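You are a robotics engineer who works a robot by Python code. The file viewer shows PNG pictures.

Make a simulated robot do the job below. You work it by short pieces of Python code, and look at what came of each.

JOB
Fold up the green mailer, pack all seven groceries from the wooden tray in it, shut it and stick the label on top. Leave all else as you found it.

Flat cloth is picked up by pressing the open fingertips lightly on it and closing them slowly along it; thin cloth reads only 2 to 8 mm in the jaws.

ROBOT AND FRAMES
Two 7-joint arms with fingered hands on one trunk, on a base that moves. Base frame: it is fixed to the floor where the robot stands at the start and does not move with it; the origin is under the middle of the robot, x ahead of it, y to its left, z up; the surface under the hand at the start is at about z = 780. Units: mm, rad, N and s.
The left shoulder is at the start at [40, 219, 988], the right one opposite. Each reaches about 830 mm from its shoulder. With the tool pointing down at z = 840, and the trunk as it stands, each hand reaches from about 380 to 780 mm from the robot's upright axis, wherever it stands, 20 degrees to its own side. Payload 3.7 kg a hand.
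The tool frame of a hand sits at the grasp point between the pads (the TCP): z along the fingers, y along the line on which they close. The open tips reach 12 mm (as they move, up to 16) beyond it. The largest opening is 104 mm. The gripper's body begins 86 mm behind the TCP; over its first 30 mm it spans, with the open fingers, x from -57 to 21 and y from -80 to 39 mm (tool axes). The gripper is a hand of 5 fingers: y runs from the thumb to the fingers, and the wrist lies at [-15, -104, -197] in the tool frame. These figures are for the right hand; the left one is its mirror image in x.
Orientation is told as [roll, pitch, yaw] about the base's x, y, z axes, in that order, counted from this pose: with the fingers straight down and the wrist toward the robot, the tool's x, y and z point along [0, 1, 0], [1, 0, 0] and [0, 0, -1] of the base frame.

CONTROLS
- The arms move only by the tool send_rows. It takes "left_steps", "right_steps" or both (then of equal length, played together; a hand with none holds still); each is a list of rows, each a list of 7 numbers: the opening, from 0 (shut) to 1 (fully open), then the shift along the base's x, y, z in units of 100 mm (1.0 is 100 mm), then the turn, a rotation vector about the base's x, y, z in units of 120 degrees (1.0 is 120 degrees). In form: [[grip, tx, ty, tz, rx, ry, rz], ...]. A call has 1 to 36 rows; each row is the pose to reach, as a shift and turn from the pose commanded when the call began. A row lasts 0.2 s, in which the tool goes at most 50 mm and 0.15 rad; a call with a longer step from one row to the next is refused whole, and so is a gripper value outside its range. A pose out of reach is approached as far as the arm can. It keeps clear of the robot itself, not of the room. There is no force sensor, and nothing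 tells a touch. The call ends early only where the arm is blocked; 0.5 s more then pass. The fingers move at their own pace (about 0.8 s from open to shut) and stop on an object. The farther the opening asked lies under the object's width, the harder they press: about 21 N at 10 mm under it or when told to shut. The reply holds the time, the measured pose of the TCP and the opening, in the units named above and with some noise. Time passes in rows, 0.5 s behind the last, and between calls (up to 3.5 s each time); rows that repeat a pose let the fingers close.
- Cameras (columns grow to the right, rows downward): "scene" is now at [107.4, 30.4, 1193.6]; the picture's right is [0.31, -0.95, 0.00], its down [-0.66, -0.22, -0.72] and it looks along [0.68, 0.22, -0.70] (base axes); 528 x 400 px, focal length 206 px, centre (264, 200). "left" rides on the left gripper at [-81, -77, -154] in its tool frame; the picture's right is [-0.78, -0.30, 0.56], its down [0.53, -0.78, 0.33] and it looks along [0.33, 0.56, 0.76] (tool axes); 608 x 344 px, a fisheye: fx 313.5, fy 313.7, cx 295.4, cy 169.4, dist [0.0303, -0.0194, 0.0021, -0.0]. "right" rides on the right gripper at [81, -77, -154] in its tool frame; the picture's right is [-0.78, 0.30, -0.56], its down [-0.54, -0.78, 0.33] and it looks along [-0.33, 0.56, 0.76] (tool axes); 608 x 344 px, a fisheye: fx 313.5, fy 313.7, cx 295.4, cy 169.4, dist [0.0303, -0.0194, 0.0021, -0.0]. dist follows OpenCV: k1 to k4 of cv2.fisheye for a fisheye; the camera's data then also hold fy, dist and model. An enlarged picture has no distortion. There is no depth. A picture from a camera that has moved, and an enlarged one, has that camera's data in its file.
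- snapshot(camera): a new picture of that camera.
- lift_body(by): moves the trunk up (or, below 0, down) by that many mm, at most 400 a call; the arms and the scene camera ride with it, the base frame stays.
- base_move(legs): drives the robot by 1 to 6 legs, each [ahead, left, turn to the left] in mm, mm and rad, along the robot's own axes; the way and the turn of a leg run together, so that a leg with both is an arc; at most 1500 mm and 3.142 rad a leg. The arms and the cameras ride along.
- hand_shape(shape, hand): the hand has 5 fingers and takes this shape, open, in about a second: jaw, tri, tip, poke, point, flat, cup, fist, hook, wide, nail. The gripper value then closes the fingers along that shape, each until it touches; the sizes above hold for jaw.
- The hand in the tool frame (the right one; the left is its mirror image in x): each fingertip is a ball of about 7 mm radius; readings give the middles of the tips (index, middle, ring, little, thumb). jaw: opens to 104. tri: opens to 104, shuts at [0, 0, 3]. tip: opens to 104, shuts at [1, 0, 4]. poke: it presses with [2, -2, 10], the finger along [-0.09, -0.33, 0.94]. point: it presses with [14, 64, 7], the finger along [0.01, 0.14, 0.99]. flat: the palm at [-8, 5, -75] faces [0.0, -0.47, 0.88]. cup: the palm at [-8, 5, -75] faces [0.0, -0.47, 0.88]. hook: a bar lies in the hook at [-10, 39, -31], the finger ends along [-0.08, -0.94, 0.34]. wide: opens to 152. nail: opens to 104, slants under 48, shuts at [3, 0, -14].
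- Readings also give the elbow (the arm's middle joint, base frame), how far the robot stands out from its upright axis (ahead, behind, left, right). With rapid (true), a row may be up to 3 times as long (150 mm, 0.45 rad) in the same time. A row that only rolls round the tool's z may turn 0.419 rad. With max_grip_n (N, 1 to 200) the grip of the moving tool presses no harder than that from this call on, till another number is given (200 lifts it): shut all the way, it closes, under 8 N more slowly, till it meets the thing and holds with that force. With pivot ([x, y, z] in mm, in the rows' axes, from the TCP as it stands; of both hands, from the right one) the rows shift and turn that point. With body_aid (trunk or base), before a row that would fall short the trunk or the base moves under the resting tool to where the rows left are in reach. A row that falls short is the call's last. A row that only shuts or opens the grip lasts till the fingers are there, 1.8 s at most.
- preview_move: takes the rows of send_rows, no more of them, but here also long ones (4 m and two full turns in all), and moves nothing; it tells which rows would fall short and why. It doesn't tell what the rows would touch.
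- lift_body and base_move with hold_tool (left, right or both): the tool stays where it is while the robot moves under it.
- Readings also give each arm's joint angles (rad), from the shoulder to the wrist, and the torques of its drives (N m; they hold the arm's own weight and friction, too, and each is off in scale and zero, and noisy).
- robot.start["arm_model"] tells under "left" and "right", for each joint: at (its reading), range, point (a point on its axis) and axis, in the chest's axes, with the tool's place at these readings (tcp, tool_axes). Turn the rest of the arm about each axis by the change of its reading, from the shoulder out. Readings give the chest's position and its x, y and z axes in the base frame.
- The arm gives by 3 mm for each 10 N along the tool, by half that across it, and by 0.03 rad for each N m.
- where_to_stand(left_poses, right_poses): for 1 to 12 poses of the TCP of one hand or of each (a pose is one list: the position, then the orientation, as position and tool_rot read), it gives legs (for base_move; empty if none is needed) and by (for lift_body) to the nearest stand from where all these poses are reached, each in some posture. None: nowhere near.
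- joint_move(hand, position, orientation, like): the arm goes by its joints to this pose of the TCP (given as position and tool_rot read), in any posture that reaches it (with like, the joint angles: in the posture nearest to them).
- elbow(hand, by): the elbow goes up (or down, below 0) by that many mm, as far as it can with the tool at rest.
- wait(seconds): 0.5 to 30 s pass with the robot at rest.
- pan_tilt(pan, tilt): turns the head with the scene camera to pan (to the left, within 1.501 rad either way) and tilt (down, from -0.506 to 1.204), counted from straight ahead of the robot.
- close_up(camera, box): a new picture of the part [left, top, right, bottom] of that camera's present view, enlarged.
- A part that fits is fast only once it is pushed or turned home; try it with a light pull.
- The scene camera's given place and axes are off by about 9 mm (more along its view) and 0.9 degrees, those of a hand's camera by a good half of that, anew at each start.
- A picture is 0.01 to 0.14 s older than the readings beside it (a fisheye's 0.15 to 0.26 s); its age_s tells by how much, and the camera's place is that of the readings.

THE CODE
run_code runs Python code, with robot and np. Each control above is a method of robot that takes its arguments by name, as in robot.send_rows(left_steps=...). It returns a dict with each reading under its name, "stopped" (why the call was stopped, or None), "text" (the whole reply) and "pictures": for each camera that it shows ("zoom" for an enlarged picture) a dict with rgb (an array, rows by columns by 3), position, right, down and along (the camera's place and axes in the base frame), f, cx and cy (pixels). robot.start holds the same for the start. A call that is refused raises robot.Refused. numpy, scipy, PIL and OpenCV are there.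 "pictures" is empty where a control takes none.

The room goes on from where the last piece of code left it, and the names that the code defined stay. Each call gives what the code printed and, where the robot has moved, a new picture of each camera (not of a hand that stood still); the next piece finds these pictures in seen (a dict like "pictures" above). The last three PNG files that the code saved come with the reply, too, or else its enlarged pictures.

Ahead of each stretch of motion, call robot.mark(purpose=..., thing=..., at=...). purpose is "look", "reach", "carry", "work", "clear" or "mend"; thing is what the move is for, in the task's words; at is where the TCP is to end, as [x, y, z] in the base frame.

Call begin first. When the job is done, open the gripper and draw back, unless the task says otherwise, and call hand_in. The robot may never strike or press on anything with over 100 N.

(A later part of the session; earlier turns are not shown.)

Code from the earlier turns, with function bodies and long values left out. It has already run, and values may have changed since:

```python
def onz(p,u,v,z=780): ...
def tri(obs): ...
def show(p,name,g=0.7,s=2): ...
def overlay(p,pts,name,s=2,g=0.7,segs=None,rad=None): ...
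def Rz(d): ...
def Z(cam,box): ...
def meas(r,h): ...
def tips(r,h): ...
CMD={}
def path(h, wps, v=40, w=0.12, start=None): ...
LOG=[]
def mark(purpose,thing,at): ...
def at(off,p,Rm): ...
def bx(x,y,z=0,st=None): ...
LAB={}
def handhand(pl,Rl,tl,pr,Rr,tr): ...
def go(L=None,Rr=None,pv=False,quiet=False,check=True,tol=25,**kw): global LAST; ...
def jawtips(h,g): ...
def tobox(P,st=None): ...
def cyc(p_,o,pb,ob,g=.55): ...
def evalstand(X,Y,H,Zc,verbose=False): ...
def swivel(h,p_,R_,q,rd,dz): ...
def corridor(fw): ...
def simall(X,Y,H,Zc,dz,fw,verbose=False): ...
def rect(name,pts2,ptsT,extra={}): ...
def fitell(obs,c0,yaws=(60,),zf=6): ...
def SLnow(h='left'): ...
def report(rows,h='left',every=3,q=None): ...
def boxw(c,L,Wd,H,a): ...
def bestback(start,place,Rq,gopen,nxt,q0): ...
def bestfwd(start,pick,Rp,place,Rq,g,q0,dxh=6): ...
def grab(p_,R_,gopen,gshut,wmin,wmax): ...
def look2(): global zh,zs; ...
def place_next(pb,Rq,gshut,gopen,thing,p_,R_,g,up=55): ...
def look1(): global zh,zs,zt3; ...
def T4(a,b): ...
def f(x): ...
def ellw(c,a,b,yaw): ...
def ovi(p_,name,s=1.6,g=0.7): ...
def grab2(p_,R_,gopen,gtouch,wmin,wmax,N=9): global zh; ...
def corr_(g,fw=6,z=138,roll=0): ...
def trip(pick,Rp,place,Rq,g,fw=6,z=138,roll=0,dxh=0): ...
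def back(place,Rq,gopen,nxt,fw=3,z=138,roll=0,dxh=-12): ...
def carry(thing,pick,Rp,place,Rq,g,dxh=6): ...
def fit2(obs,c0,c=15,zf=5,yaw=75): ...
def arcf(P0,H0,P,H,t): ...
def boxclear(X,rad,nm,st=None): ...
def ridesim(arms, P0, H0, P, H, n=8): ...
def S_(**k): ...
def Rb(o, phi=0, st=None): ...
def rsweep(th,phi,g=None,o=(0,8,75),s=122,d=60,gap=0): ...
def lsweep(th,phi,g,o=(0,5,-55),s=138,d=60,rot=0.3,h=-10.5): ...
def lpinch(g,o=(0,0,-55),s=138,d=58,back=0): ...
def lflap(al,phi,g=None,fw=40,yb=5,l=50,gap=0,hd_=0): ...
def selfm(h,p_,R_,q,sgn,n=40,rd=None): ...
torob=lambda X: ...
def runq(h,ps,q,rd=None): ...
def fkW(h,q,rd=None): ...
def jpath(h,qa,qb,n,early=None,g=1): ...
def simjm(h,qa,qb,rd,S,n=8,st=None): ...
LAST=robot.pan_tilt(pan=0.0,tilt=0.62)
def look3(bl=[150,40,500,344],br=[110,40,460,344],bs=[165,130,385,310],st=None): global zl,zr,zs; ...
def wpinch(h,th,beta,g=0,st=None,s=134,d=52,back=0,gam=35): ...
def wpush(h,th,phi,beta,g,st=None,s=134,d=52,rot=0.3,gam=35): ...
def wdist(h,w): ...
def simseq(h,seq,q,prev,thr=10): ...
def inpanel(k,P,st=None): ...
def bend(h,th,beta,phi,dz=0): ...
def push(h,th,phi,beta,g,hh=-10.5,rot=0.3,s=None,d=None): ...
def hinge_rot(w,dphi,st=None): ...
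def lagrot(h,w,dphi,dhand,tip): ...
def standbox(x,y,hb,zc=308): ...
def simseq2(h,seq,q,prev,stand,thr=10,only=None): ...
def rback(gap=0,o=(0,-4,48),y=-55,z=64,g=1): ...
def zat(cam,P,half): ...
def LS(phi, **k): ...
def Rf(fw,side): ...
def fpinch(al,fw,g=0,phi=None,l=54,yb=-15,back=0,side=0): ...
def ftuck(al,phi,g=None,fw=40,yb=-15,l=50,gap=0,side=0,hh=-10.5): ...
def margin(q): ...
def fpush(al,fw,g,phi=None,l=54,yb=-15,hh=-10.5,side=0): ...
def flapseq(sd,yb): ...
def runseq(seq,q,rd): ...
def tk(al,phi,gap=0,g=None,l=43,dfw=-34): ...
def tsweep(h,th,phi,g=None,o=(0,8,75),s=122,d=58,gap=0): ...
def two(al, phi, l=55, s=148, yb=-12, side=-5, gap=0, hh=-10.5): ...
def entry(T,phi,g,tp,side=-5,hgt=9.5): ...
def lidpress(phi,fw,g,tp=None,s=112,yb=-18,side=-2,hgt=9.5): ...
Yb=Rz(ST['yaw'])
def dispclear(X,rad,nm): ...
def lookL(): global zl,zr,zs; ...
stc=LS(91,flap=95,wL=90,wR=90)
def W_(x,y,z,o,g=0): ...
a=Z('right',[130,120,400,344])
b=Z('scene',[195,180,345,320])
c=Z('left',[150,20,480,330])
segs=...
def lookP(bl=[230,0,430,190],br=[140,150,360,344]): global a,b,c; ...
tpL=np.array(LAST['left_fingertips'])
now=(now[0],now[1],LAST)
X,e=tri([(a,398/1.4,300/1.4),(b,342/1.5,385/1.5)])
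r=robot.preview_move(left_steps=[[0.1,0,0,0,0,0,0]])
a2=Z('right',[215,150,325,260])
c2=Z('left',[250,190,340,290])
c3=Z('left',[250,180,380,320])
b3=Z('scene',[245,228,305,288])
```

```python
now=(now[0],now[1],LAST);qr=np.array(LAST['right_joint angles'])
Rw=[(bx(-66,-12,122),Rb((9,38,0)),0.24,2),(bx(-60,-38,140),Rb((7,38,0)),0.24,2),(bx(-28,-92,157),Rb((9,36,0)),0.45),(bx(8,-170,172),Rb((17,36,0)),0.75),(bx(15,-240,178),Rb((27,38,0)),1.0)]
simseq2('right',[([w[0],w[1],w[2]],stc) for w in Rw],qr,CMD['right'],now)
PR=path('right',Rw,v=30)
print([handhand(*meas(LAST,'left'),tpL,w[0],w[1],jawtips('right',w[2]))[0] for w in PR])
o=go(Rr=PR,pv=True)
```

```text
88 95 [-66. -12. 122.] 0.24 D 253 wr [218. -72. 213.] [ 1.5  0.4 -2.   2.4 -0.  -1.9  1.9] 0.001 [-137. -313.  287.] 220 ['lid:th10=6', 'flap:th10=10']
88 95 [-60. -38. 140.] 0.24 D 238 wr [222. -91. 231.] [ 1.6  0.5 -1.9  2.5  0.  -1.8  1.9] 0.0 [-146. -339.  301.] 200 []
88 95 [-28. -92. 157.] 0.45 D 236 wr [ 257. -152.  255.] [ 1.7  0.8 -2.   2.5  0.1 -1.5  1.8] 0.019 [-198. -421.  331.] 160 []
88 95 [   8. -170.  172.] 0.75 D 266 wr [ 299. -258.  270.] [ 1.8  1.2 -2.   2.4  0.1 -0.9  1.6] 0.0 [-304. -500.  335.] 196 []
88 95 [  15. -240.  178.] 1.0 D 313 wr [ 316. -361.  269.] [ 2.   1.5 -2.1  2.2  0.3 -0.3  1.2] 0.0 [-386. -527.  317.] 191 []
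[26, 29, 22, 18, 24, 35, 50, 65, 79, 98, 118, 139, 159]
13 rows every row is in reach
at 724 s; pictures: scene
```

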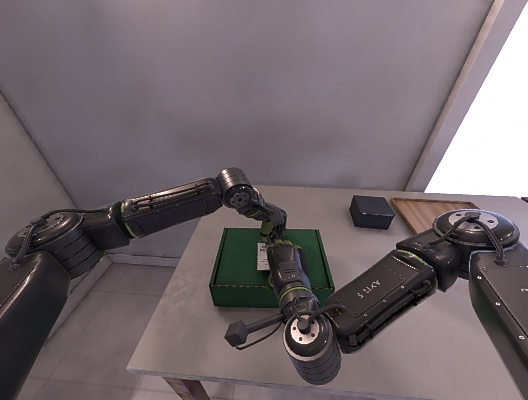

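```python
Rw=[(bx(-65,-12,122),Rb((9,38,0)),0.24,2),(bx(-56,-40,136),Rb((7,38,0)),0.24,2),(bx(-14,-92,153),Rb((9,36,0)),0.45),(bx(12,-170,168),Rb((20,36,0)),0.75),(bx(12,-235,172),Rb((36,38,0)),1.0)]
simseq2('right',[([w[0],w[1],w[2]],stc) for w in Rw],qr,CMD['right'],now)
PR=path('right',Rw,v=30)
pL0=CMD['left'][0].copy()
PL=path('left',[(None,None,None,2),(pL0+Yb@[10.5,0,0],None,None,6)])
print([handhand(*meas(LAST,'left'),tpL,w[0],w[1],jawtips('right',w[2]))[0] for w in PR])
mark('work','label',pL0+Yb@[10,0,3])
r=go(PL,PR)
print(tobox(tips(r,'left')).round(1))
def lookQ(bl=[220,60,520,344],half=70):
    global a,b,c
    a=zat('right',bx(0,0,93),half);b=Z('scene',[235,222,315,292]);c=Z('left',bl)
    overlay(a,[],'a.png',s=1.4,g=0.6,segs=segs);overlay(b,[],'b.png',s=1.6,g=0.8,segs=segs);overlay(c,[],'c.png',s=1.4,g=0.7,segs=segs)
lookQ()
```

```text
88 95 [-65. -12. 122.] 0.24 D 254 wr [219. -72. 213.] [ 1.5  0.4 -2.   2.4 -0.  -1.9  1.9] 0.001 [-137. -313.  287.] 220 ['lid:th10=6']
88 95 [-56. -40. 136.] 0.24 D 242 wr [226. -93. 227.] [ 1.6  0.5 -2.   2.5  0.  -1.8  1.9] 0.0 [-148. -342.  301.] 197 []
88 95 [-14. -92. 153.] 0.45 D 249 wr [ 271. -153.  251.] [ 1.7  0.8 -2.   2.4  0.1 -1.5  1.8] 0.0 [-198. -420.  331.] 160 []
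88 95 [  12. -170.  168.] 0.75 D 275 wr [ 307. -268.  266.] [ 1.8  1.2 -2.1  2.3  0.1 -0.8  1.6] 0.0 [-309. -503.  335.] 199 []
88 95 [  12. -235.  172.] 1.0 D 337 wr [ 331. -383.  263.] [ 2.3  1.4 -2.5  2.1  0.6 -0.   1. ] 0.013 [-381. -525.  334.] 173 []
[26, 28, 23, 22, 27, 39, 48, 59, 76, 96, 113, 130, 147]
t 727.7 stopped None
 left p [129.7 -53.3 106.5] err [-2.1  1.9  3. ] yfr [-42.5  -3.7  -2. ] w 12.3 jaw q [1.47, 0.38, -1.44, 1.54, 1.3, -1.1, 0.38] elb [-80. 274. 280.]
 right p [ 108.5 -287.1  170.9] err [-2.9  2.1 -1.1] yfr [38.9 38.   0. ] w 95.5 jaw q [2.32, 1.45, -2.54, 2.12, 0.68, -0.04, 0.84] elb [-271. -593.  332.]
[[ 44.7 -13.2 102.3]
 [ 56.2  -0.9 101.5]
 [ 69.9   9.7 104.8]
 [ 83.2  19.1 116.2]
 [ 31.5  10.7 104.2]]
at 728 s; pictures: scene, right, left, a.png, b.png, c.png
```

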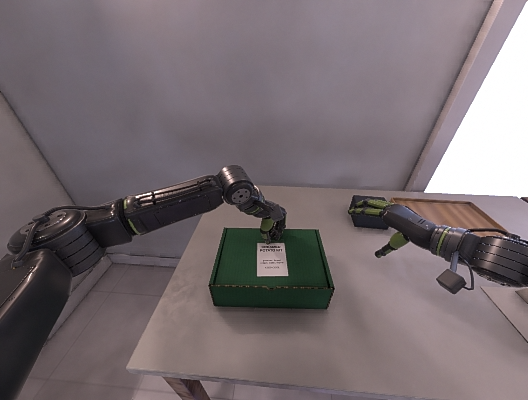

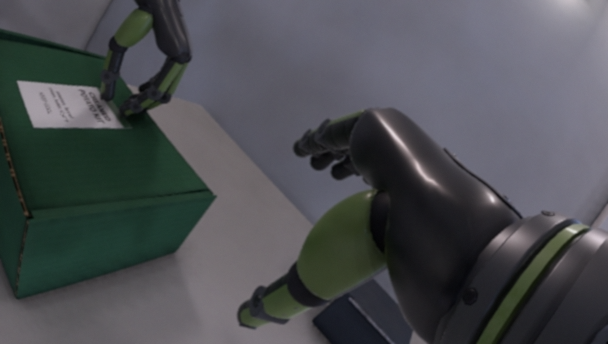

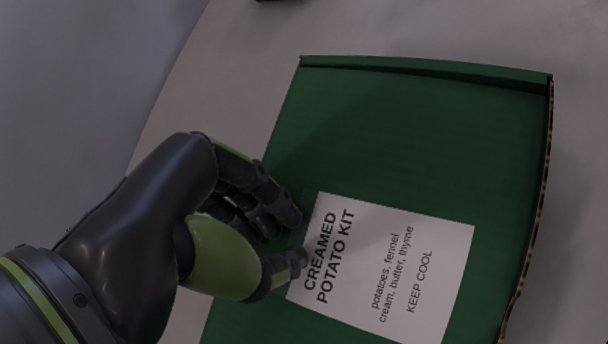

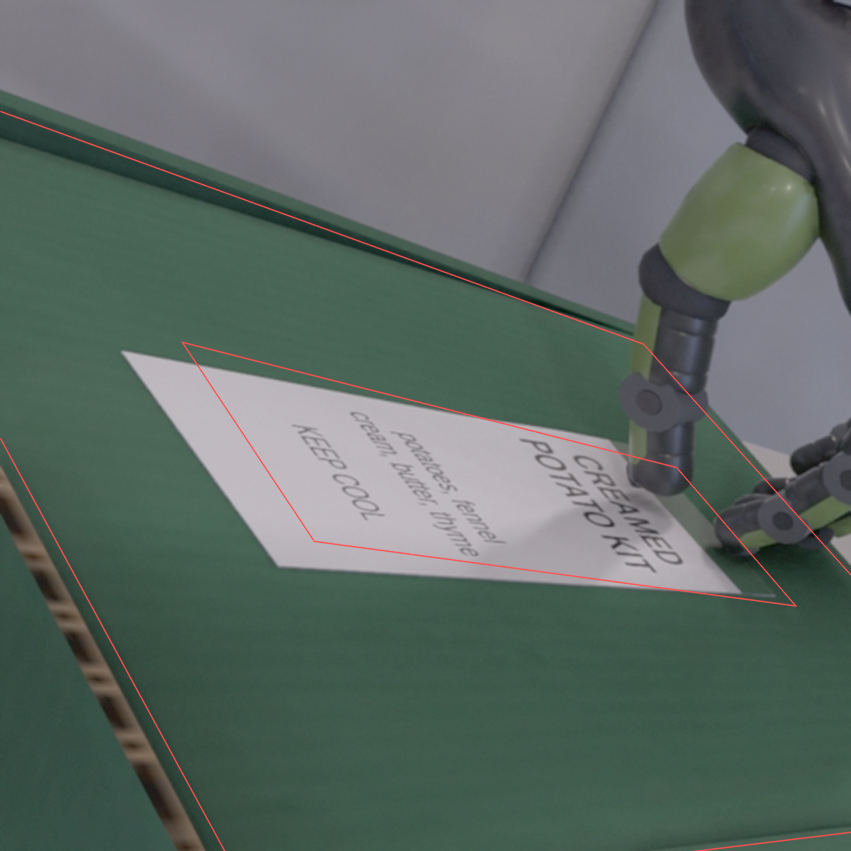

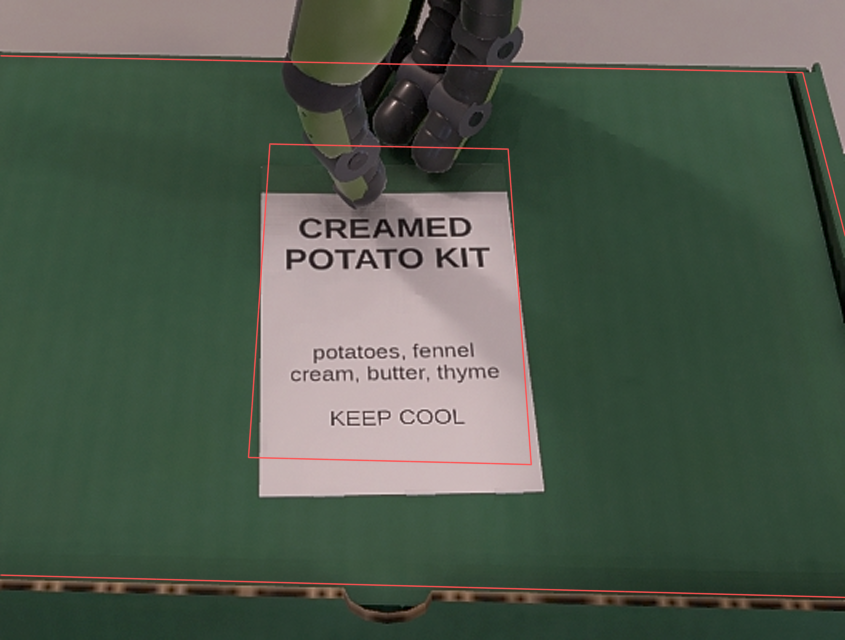

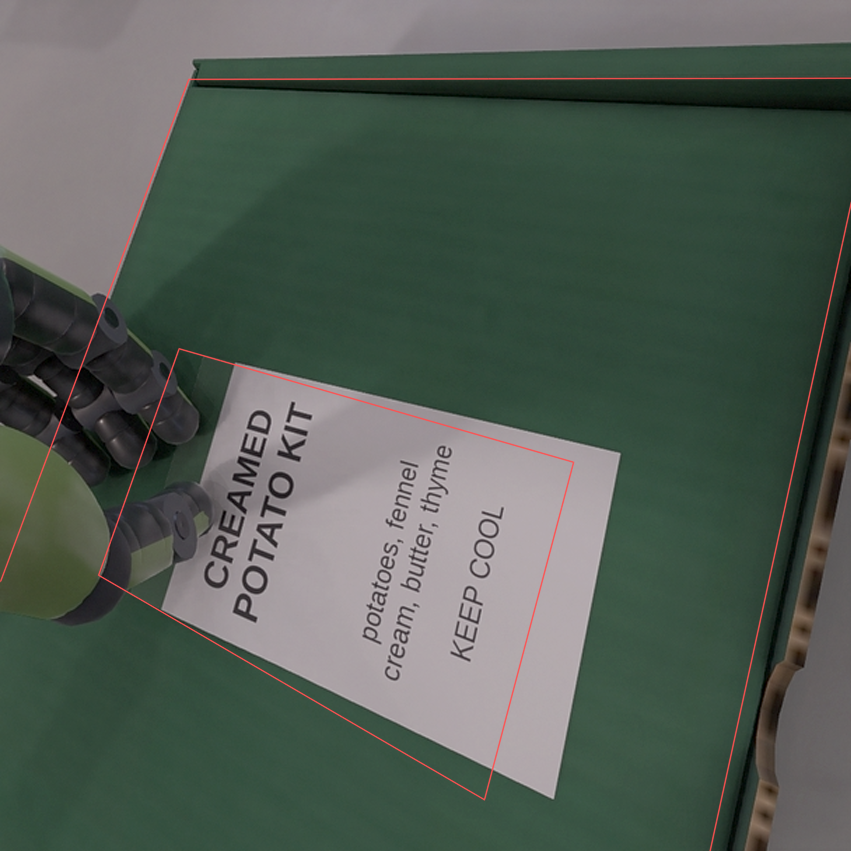

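```python
C={}
for n,oa,ob,oc in [('FL',(121,351),(260,496),(553,799)),('FR',(278,567),(544,491),(620,453)),('wR',(741,592),(507,192),(236,363)),('wL',(610,440),(261,193),(162,609)),('BR',(775,596),(505,163),(204,356))]:
    X,e=tri([(a,oa[0]/1.4,oa[1]/1.4),(b,ob[0]/1.6,ob[1]/1.6),(c,oc[0]/1.4,oc[1]/1.4)]);C[n]=tobox(X);print(n,C[n],e)
print('slope',np.degrees(np.arctan2((C['wR'][2]+C['wL'][2]-C['FL'][2]-C['FR'][2])/2,(C['wR'][0]+C['wL'][0]-C['FL'][0]-C['FR'][0])/2)))
print(LAST['left_joint torques'])
s2=Z('scene',[200,215,345,320]);show(s2,'s.png',s=1.7,g=0.8)
```

```text
FL [-68.6  32.9  89. ] [0.8, 1.6, 1.7]
FR [-64.7 -42.7  88.4] [1.1, 1.6, 1.7]
wR [ 36.5 -37.8  94.1] [1.3, 1.5, 2.0]
wL [33.1 37.8 95.1] [1.7, 1.7, 2.5]
BR [ 48.4 -37.4  94.2] [1.1, 1.3, 1.9]
slope 3.3368678501239692
[12.34, 0.59, 4.18, 0.01, -0.37, 0.75, 0.12]
at 730 s; pictures: s.png
```

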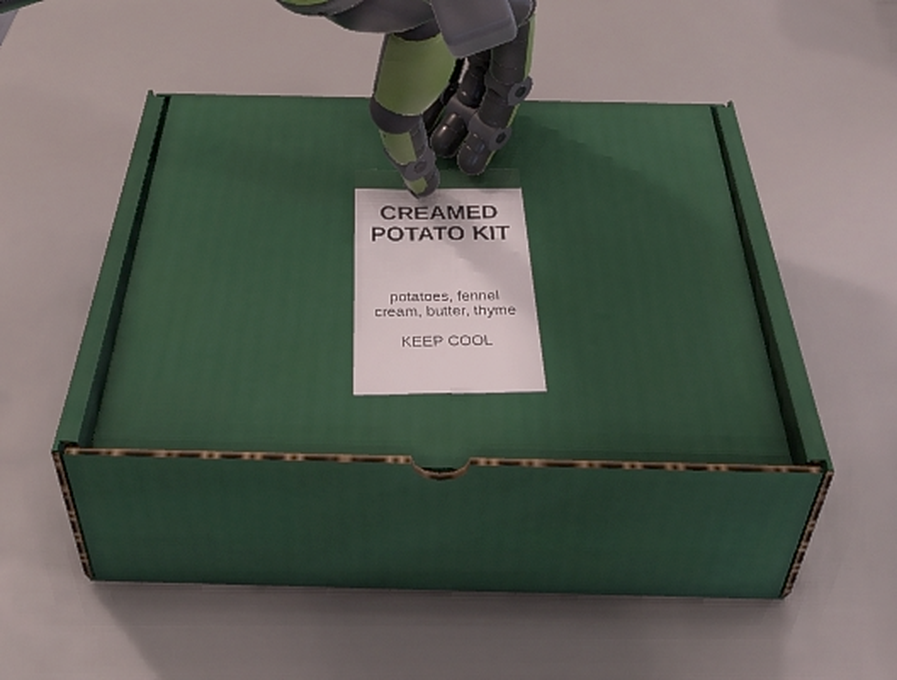

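```python
now=(now[0],now[1],LAST);ql=np.array(LAST['left_joint angles'])
RS=Rb((0,-13,-3));gS=0.25;tS=jawtips('left',gS)
def rub(u,v,h):
    q=Rz(2.9)@np.array([u,v,0.])+[-10,-2.3,0];zs=94.3+(q[0]-48)*0.049
    return at(tS[:2].mean(0),bx(q[0],q[1],zs+h),RS)-np.array([-1.5,2.2,0])
print(tobox(rub(0,0,7.3)+tS@RS.T).round(1))
simseq2('left',[([rub(u,v,4),RS,gS],stc) for u,v in [(45,0),(-50,0),(-50,23),(50,23),(50,-23),(-50,-23)]],ql,CMD['left'],now,thr=-100)
PL=path('left',[(CMD['left'][0]+[0,0,9],None,None,1),(rub(42,0,15),RS,gS),(rub(42,0,3.5),RS,gS,2),(rub(-50,0,3.5),RS,gS,6)],w=0.14)
print([ (tobox(w[0]+jawtips('left',w[2])@w[1].T)[:,2].min()).round() for w in PL])
o=go(PL,pv=True)
```

```text
[[ -8.7 -12.9  99.3]
 [ -8.5   3.8  98.2]
 [ -6.9  20.2 101.3]
 [ -2.7  35.8 113.6]
 [-48.1  -6.5 109. ]]
88 95 [ 18.  -4. 106.] 0.25 D 461 wr [446.   3. 320.] [ 1.5  0.3 -1.5  1.6  1.1 -1.5  1.3] 0.0 [-142.  296.  302.] 481 []
88 95 [-77.  -9. 101.] 0.25 D 381 wr [351.   1. 316.] [ 1.5  0.3 -1.5  1.9  1.1 -1.6  1.6] 0.0 [-145.  310.  298.] 478 []
88 95 [-78.  14. 101.] 0.25 D 368 wr [350.  24. 316.] [ 1.5  0.4 -1.5  2.   1.1 -1.6  1.6] 0.0 [-153.  332.  298.] 501 []
88 95 [ 22.  19. 106.] 0.25 D 455 wr [450.  26. 321.] [ 1.5  0.3 -1.5  1.6  1.2 -1.5  1.3] 0.0 [-147.  316.  302.] 504 []
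88 95 [ 24. -27. 106.] 0.25 D 477 wr [451. -20. 321.] [ 1.5  0.2 -1.5  1.5  1.1 -1.5  1.3] 0.0 [-137.  273.  303.] 459 []
88 95 [-76. -32. 101.] 0.25 D 396 wr [351. -22. 316.] [ 1.5  0.2 -1.5  1.9  1.1 -1.6  1.6] 0.0 [-140.  287.  299.] 455 []
[np.float64(107.0), np.float64(107.0), np.float64(108.0), np.float64(108.0), np.float64(108.0), np.float64(108.0), np.float64(108.0), np.float64(102.0), np.float64(96.0), np.float64(96.0), np.float64(95.0), np.float64(94.0), np.float64(93.0), np.float64(93.0), np.float64(92.0)]
15 rows every row is in reach
at 732 s; pictures: scene
```

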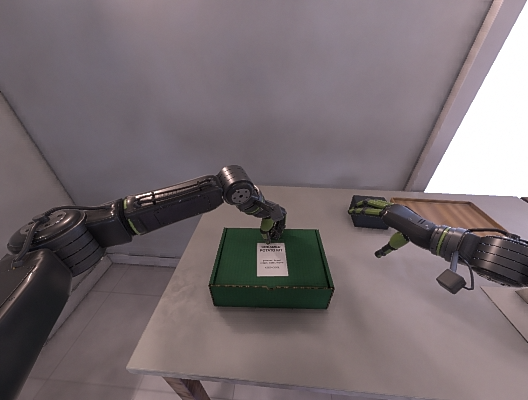

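```python
RS=Rb((0,-16,-0.5));gS=0.4;tS=jawtips('left',gS)
print(tobox(rub(-50,0,7.3)+tS@RS.T).round(1))
PL=path('left',[(CMD['left'][0]+[0,0,9],None,None,1),(rub(42,0,16),RS,gS),(rub(42,0,3.5),RS,gS,2),(rub(-50,0,3.5),RS,gS,7)],w=0.14)
print([ float((tobox(w[0]+jawtips('left',w[2])@w[1].T)[:,2].min()).round()) for w in PL])
mark('work','label',rub(-50,0,7))
r=go(PL)
print(tobox(tips(r,'left')).round(1),r['left_joint torques'])
lookQ()
```

```text
[[ -58.8  -15.4   96.6]
 [ -58.3    1.2   96. ]
 [ -56.8   17.6   99.9]
 [ -52.1   32.6  113.7]
 [-112.4   -9.4  112.8]]
[107.0, 108.0, 108.0, 109.0, 109.0, 109.0, 109.0, 103.0, 97.0, 96.0, 95.0, 95.0, 94.0, 93.0, 93.0, 92.0]
t 735.9 stopped None
 left p [  6.8 -68.4 107.3] err [1.8 0.  3.5] yfr [  2.9 -15.1  -0.6] w 42.9 jaw q [1.55, 0.27, -1.5, 1.91, 1.19, -1.64, 1.59] elb [-66. 239. 306.]
[[ -55.4  -16.2   96.2]
 [ -55.7    1.    96. ]
 [ -55.    17.9   98.7]
 [ -50.2   31.6  110.5]
 [-111.8   -9.2  112.2]] [9.33, -1.08, 3.13, 0.72, 1.01, 0.06, -0.02]
at 736 s; pictures: scene, left, a.png, b.png, c.png
```

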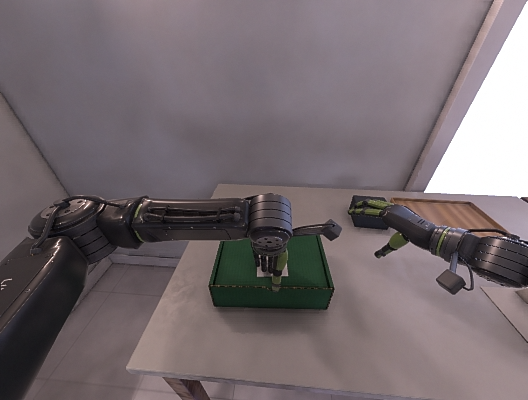

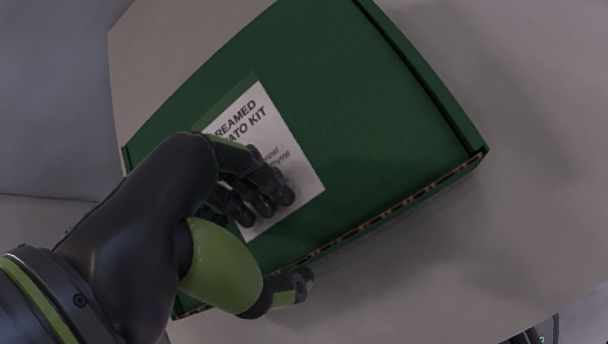

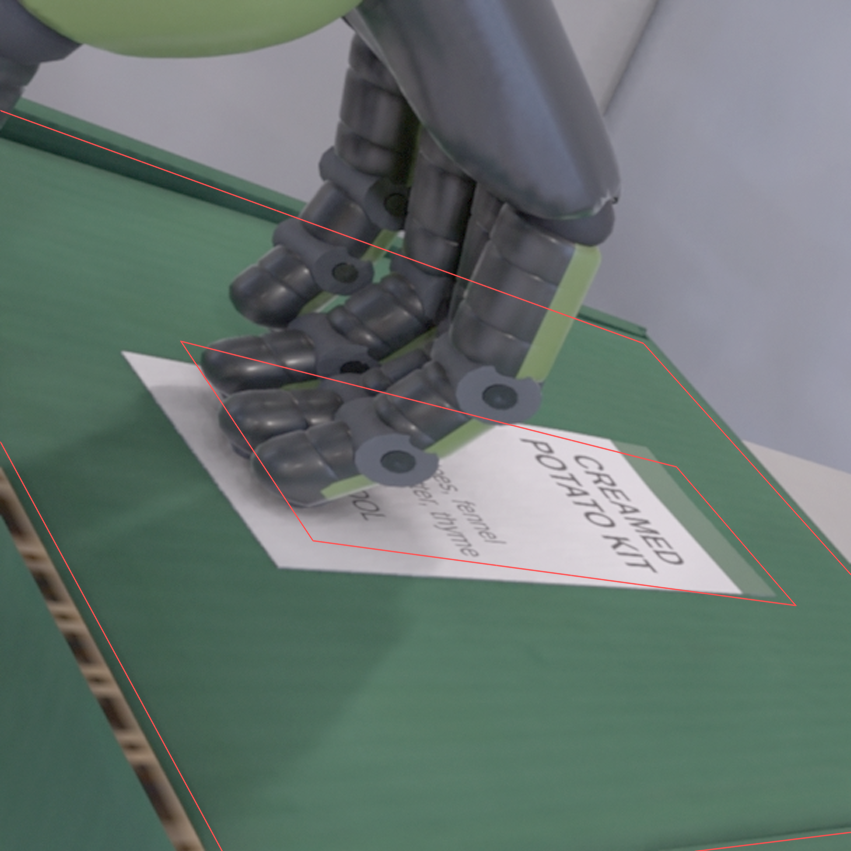

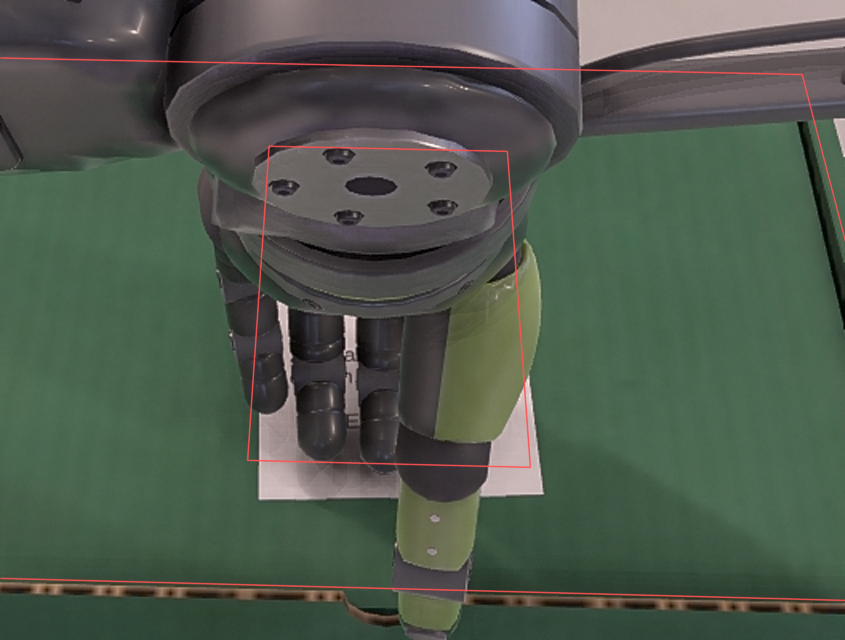

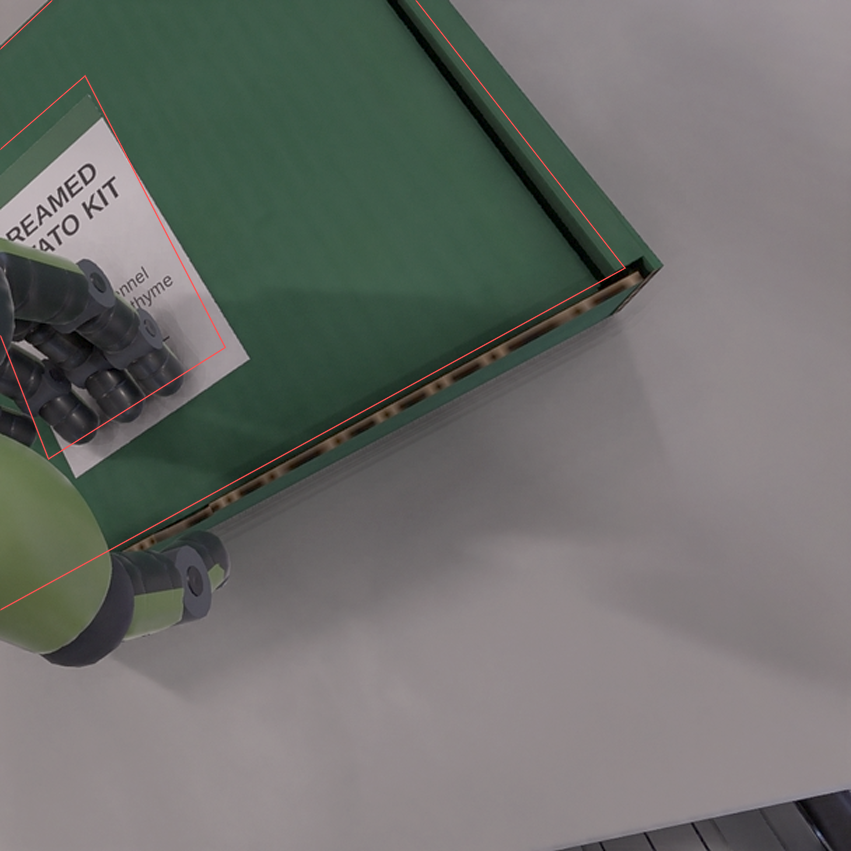

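```python
hh=2.7
wps=[(rub(-53,24,hh),RS,gS,3),(rub(51,24,hh),RS,gS,7),(rub(51,-22,hh),RS,gS,4),(rub(-53,-22,hh),RS,gS,7),(rub(-53,-6,hh),RS,gS,2)]
mark('work','label',wps[-1][0])
r=go(path('left',wps))
print(tobox(tips(r,'left')).round(1),r['left_joint torques'])
lookQ(bl=[150,40,500,330])
```

```text
t 741.5 stopped None
 left p [  1.9 -75.2 106.4] err [-0.6 -0.4  3.5] yfr [  2.6 -15.7  -0.7] w 41.4 jaw q [1.54, 0.25, -1.49, 1.91, 1.19, -1.65, 1.6] elb [-64. 234. 300.]
[[ -64.2  -22.1   96.8]
 [ -62.2   -5.7   96.7]
 [ -60.1   11.2   97.5]
 [ -55.    25.   109.2]
 [-116.9  -15.5  111.7]] [11.45, 1.09, 3.78, -0.65, -0.31, -0.72, 0.07]
at 742 s; pictures: scene, left, a.png, b.png, c.png
```

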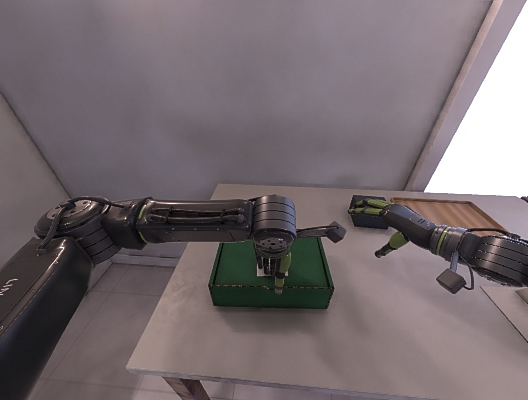

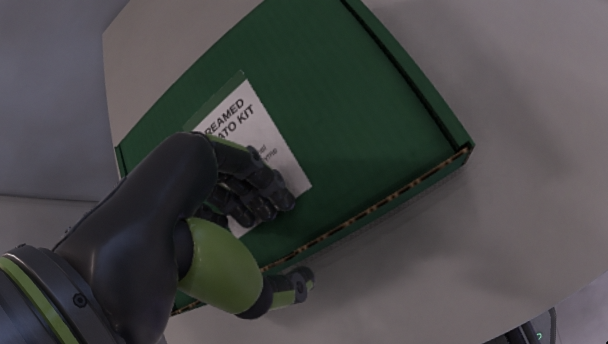

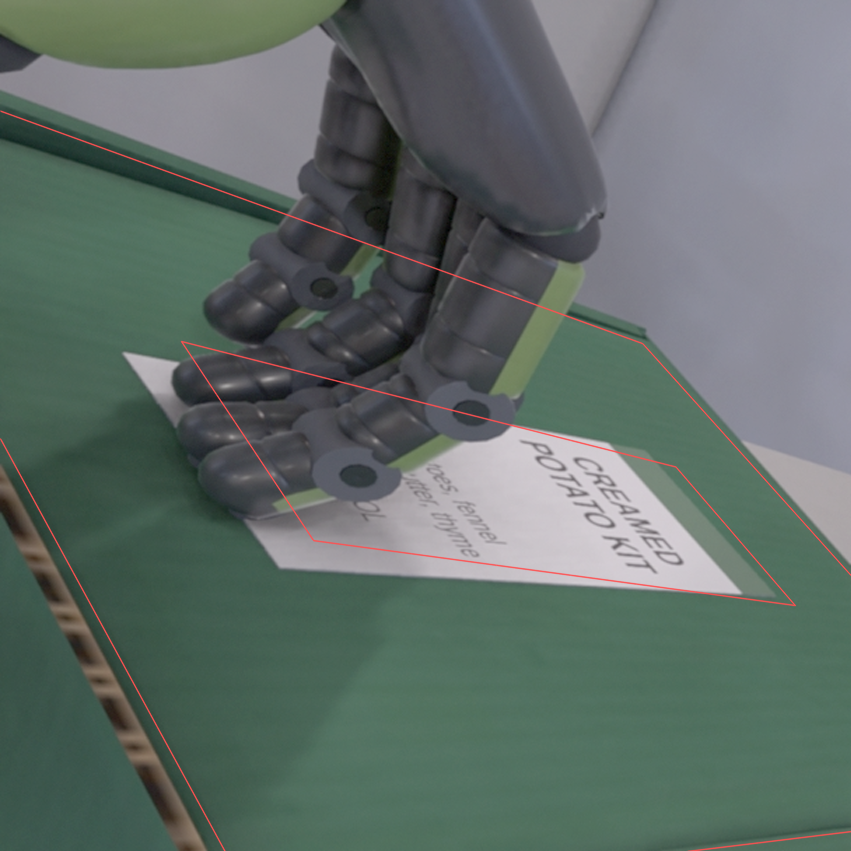

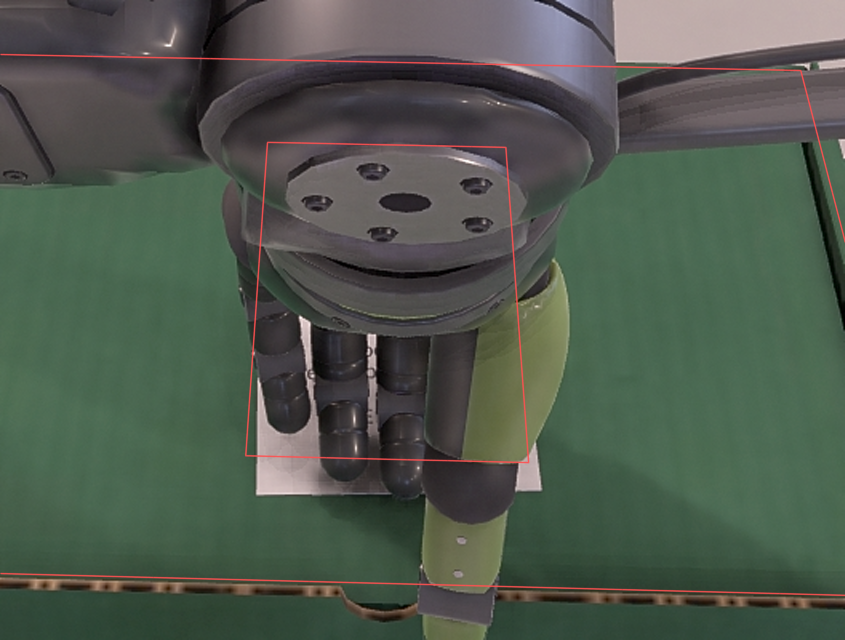

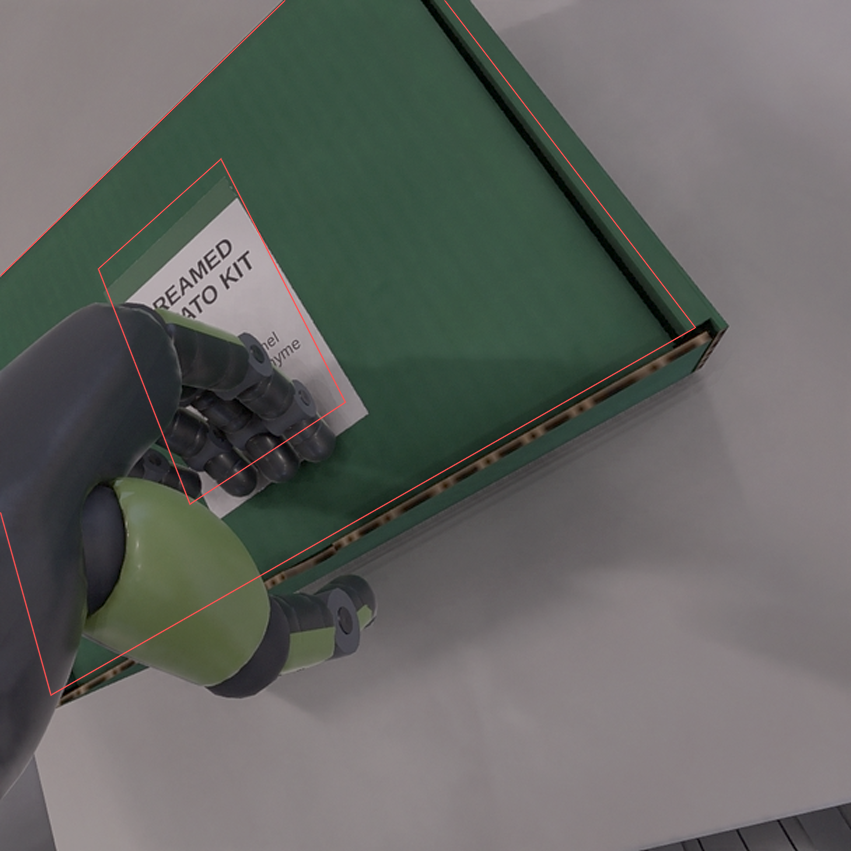

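```python
now=(now[0],now[1],LAST);ql=np.array(LAST['left_joint angles'])
Lw=[(CMD['left'][0]+[2,3,32],None,0.45,2),(bx(-45,90,180),Rb((-14,-6,-2)),0.75),(bx(-5,235,200),Rb((-38,10,-4)),1.0)]
simseq2('left',[([w[0],w[1] if w[1] is not None else RS,w[2]],stc) for w in Lw],ql,CMD['left'],now)
mark('clear','green mailer',Lw[-1][0])
r=go(path('left',Lw,v=32))
s2=Z('scene',[195,205,350,325]);show(s2,'s.png',s=1.8,g=0.8)
a=zat('right',bx(0,-20,70),130);show(a,'a.png',s=1.5,g=0.6)
c=zat('left',bx(0,20,90),140);show(c,'c.png',s=1.5,g=0.6)
```

```text
88 95 [-85. -13. 135.] 0.45 D 394 wr [354. -12. 353.] [ 1.6  0.3 -1.4  1.9  1.3 -1.7  1.6] 0.0 [-141.  295.  319.] 469 []
88 95 [-45.  90. 180.] 0.75 D 354 wr [368. 115. 386.] [ 1.6  0.7 -1.4  2.   1.2 -1.5  1.1] 0.0 [-193.  410.  327.] 598 []
88 95 [ -5. 235. 200.] 1.0 D 378 wr [397. 323. 374.] [ 1.4  1.2 -1.2  1.9  1.6 -1.   0.1] 0.0 [-321.  515.  302.] 782 []
t 744.7 stopped None
 left p [ 70.  182.3 201.4] err [-2.5  2.8  1.4] yfr [-35.2  10.2  -4. ] w 103.1 jaw q [1.43, 1.19, -1.18, 1.95, 1.61, -1.0, 0.11] elb [-257.  447.  299.]
at 746 s; pictures: scene, left, s.png, a.png, c.png
```

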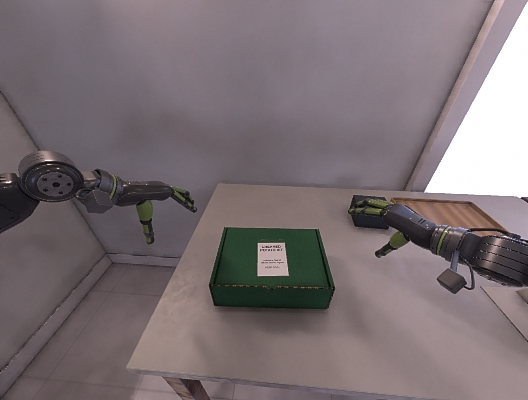

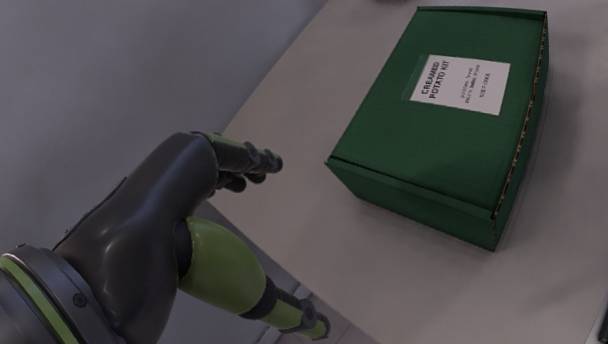

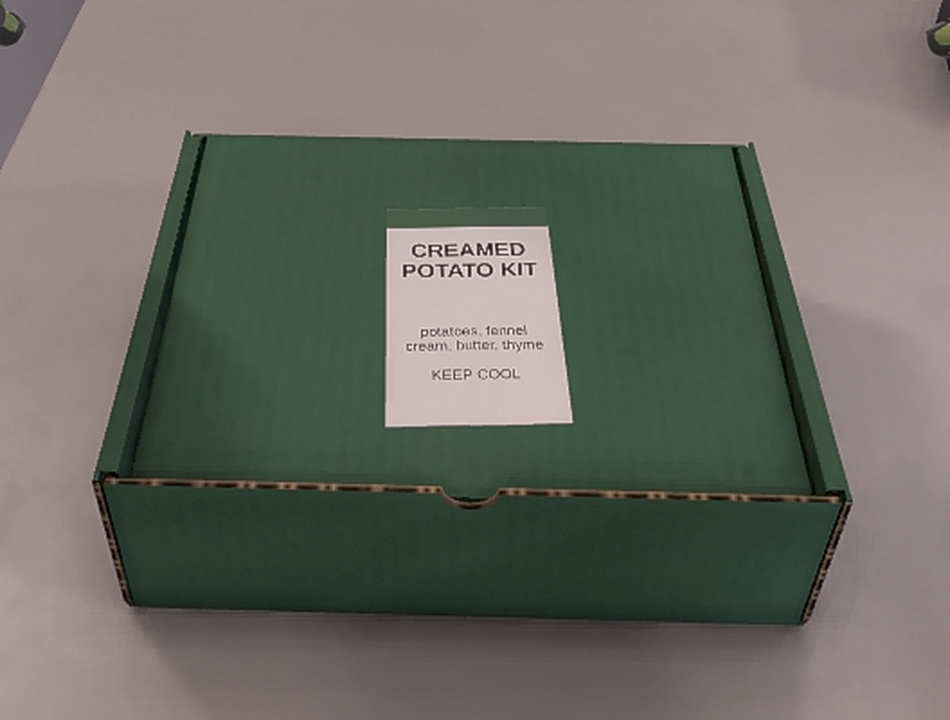

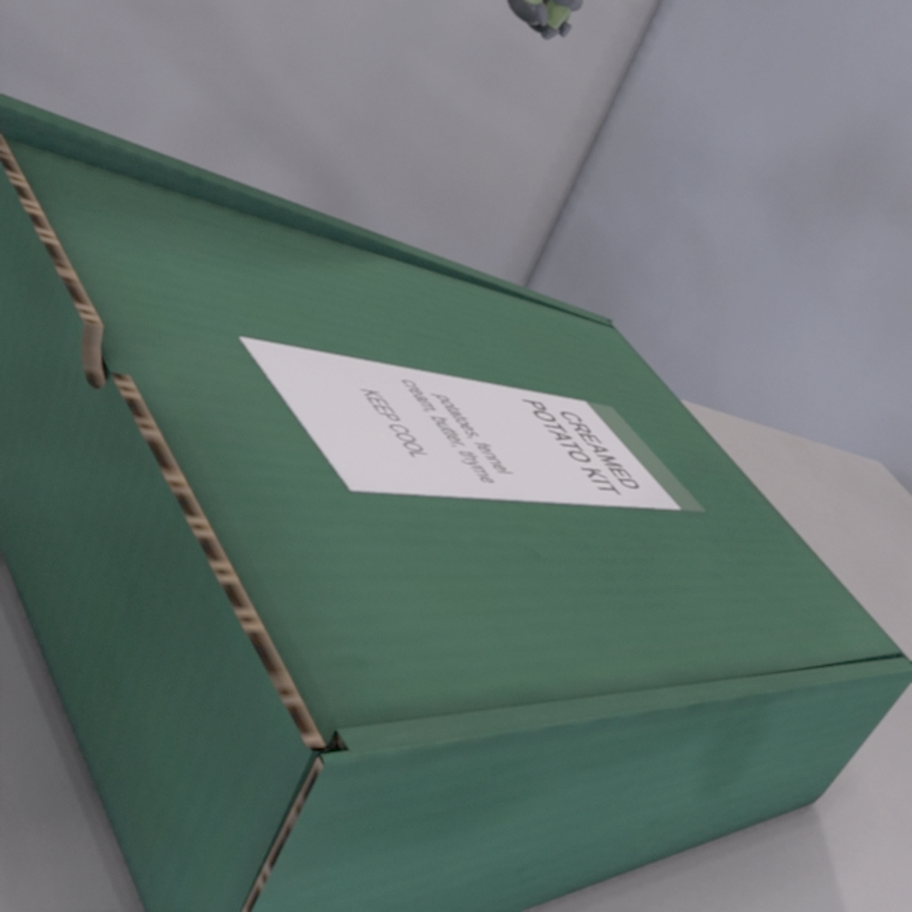

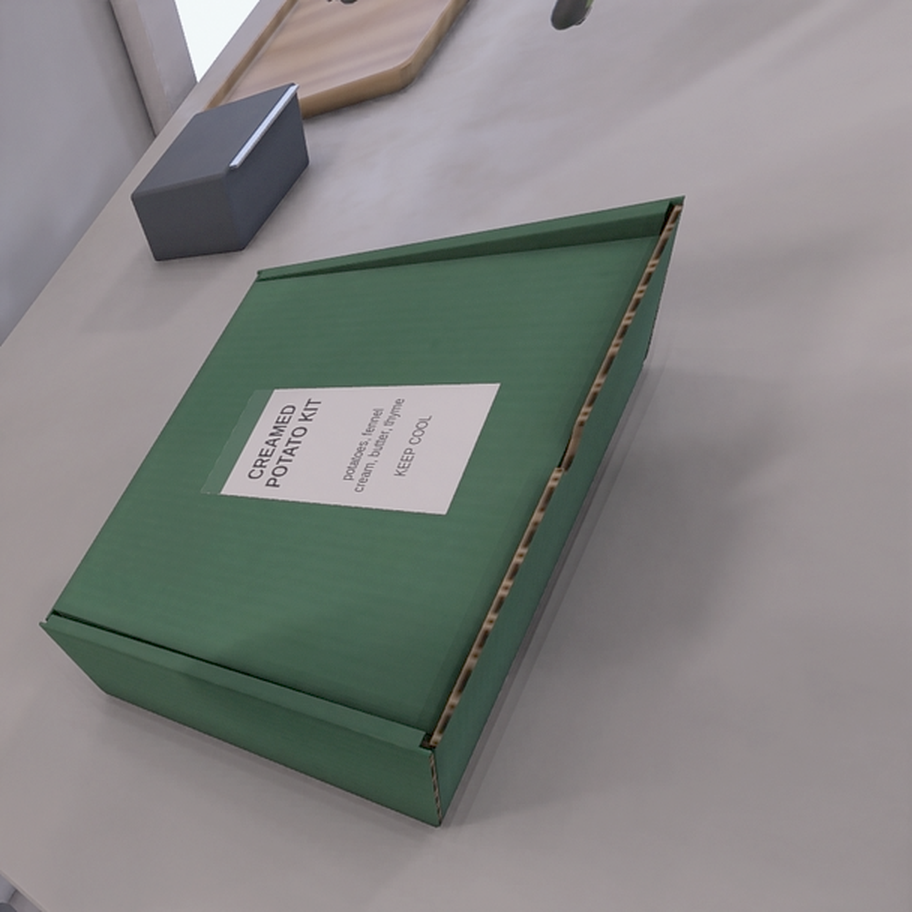

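```python
r=robot.wait(seconds=5);LAST=r
a_=zat('right',bx(0,-20,70),130)
d=np.abs(a_['rgb'].astype(float)-a['rgb'].astype(float)).mean(2)
import cv2
print('changed px',(cv2.GaussianBlur(d,(0,0),2)>20).sum())
c=zat('left',bx(0,0,90),70);a=zat('right',bx(0,0,93),70)
show(c,'c.png',s=1.4,g=0.6)
s3=Z('scene',[335,160,528,305]);overlay(s3,[],'s.png',s=1.8,g=0.8,segs=[(LAB['barL'],LAB['barR']),(LAB['botL'],LAB['botR'])])
print(r['left_grip_width'],r['right_grip_width'])
```

```text
changed px 0
103.1 95.5
at 754 s; pictures: scene, c.png, s.png
```

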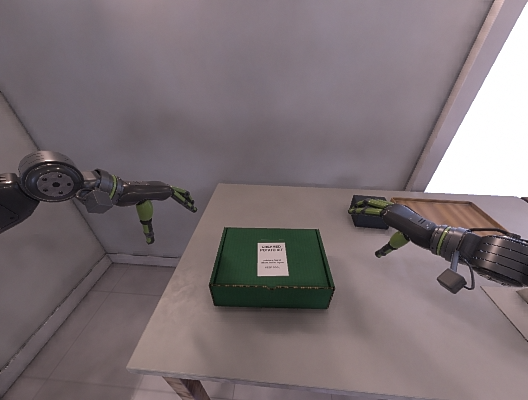

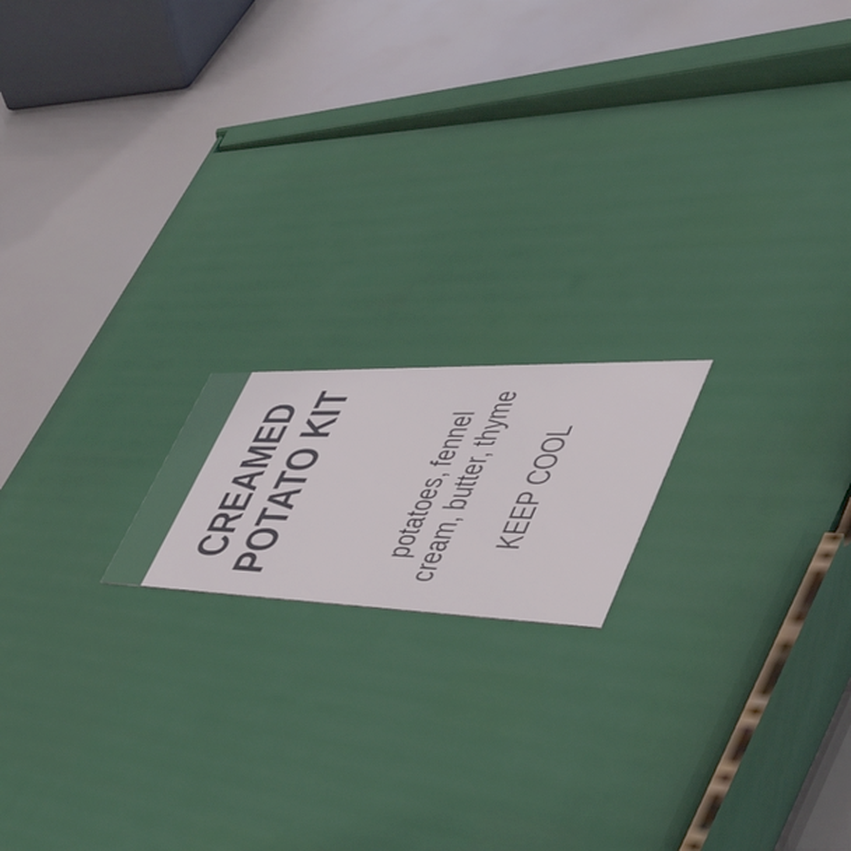

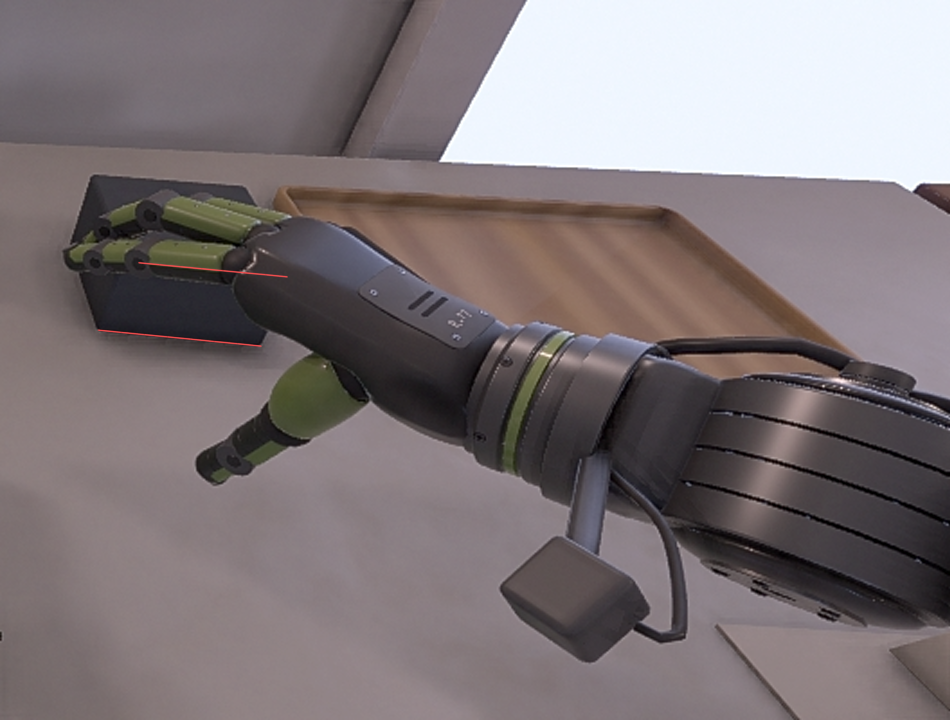

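Request:
hand_in()

```text
Handed in.
```

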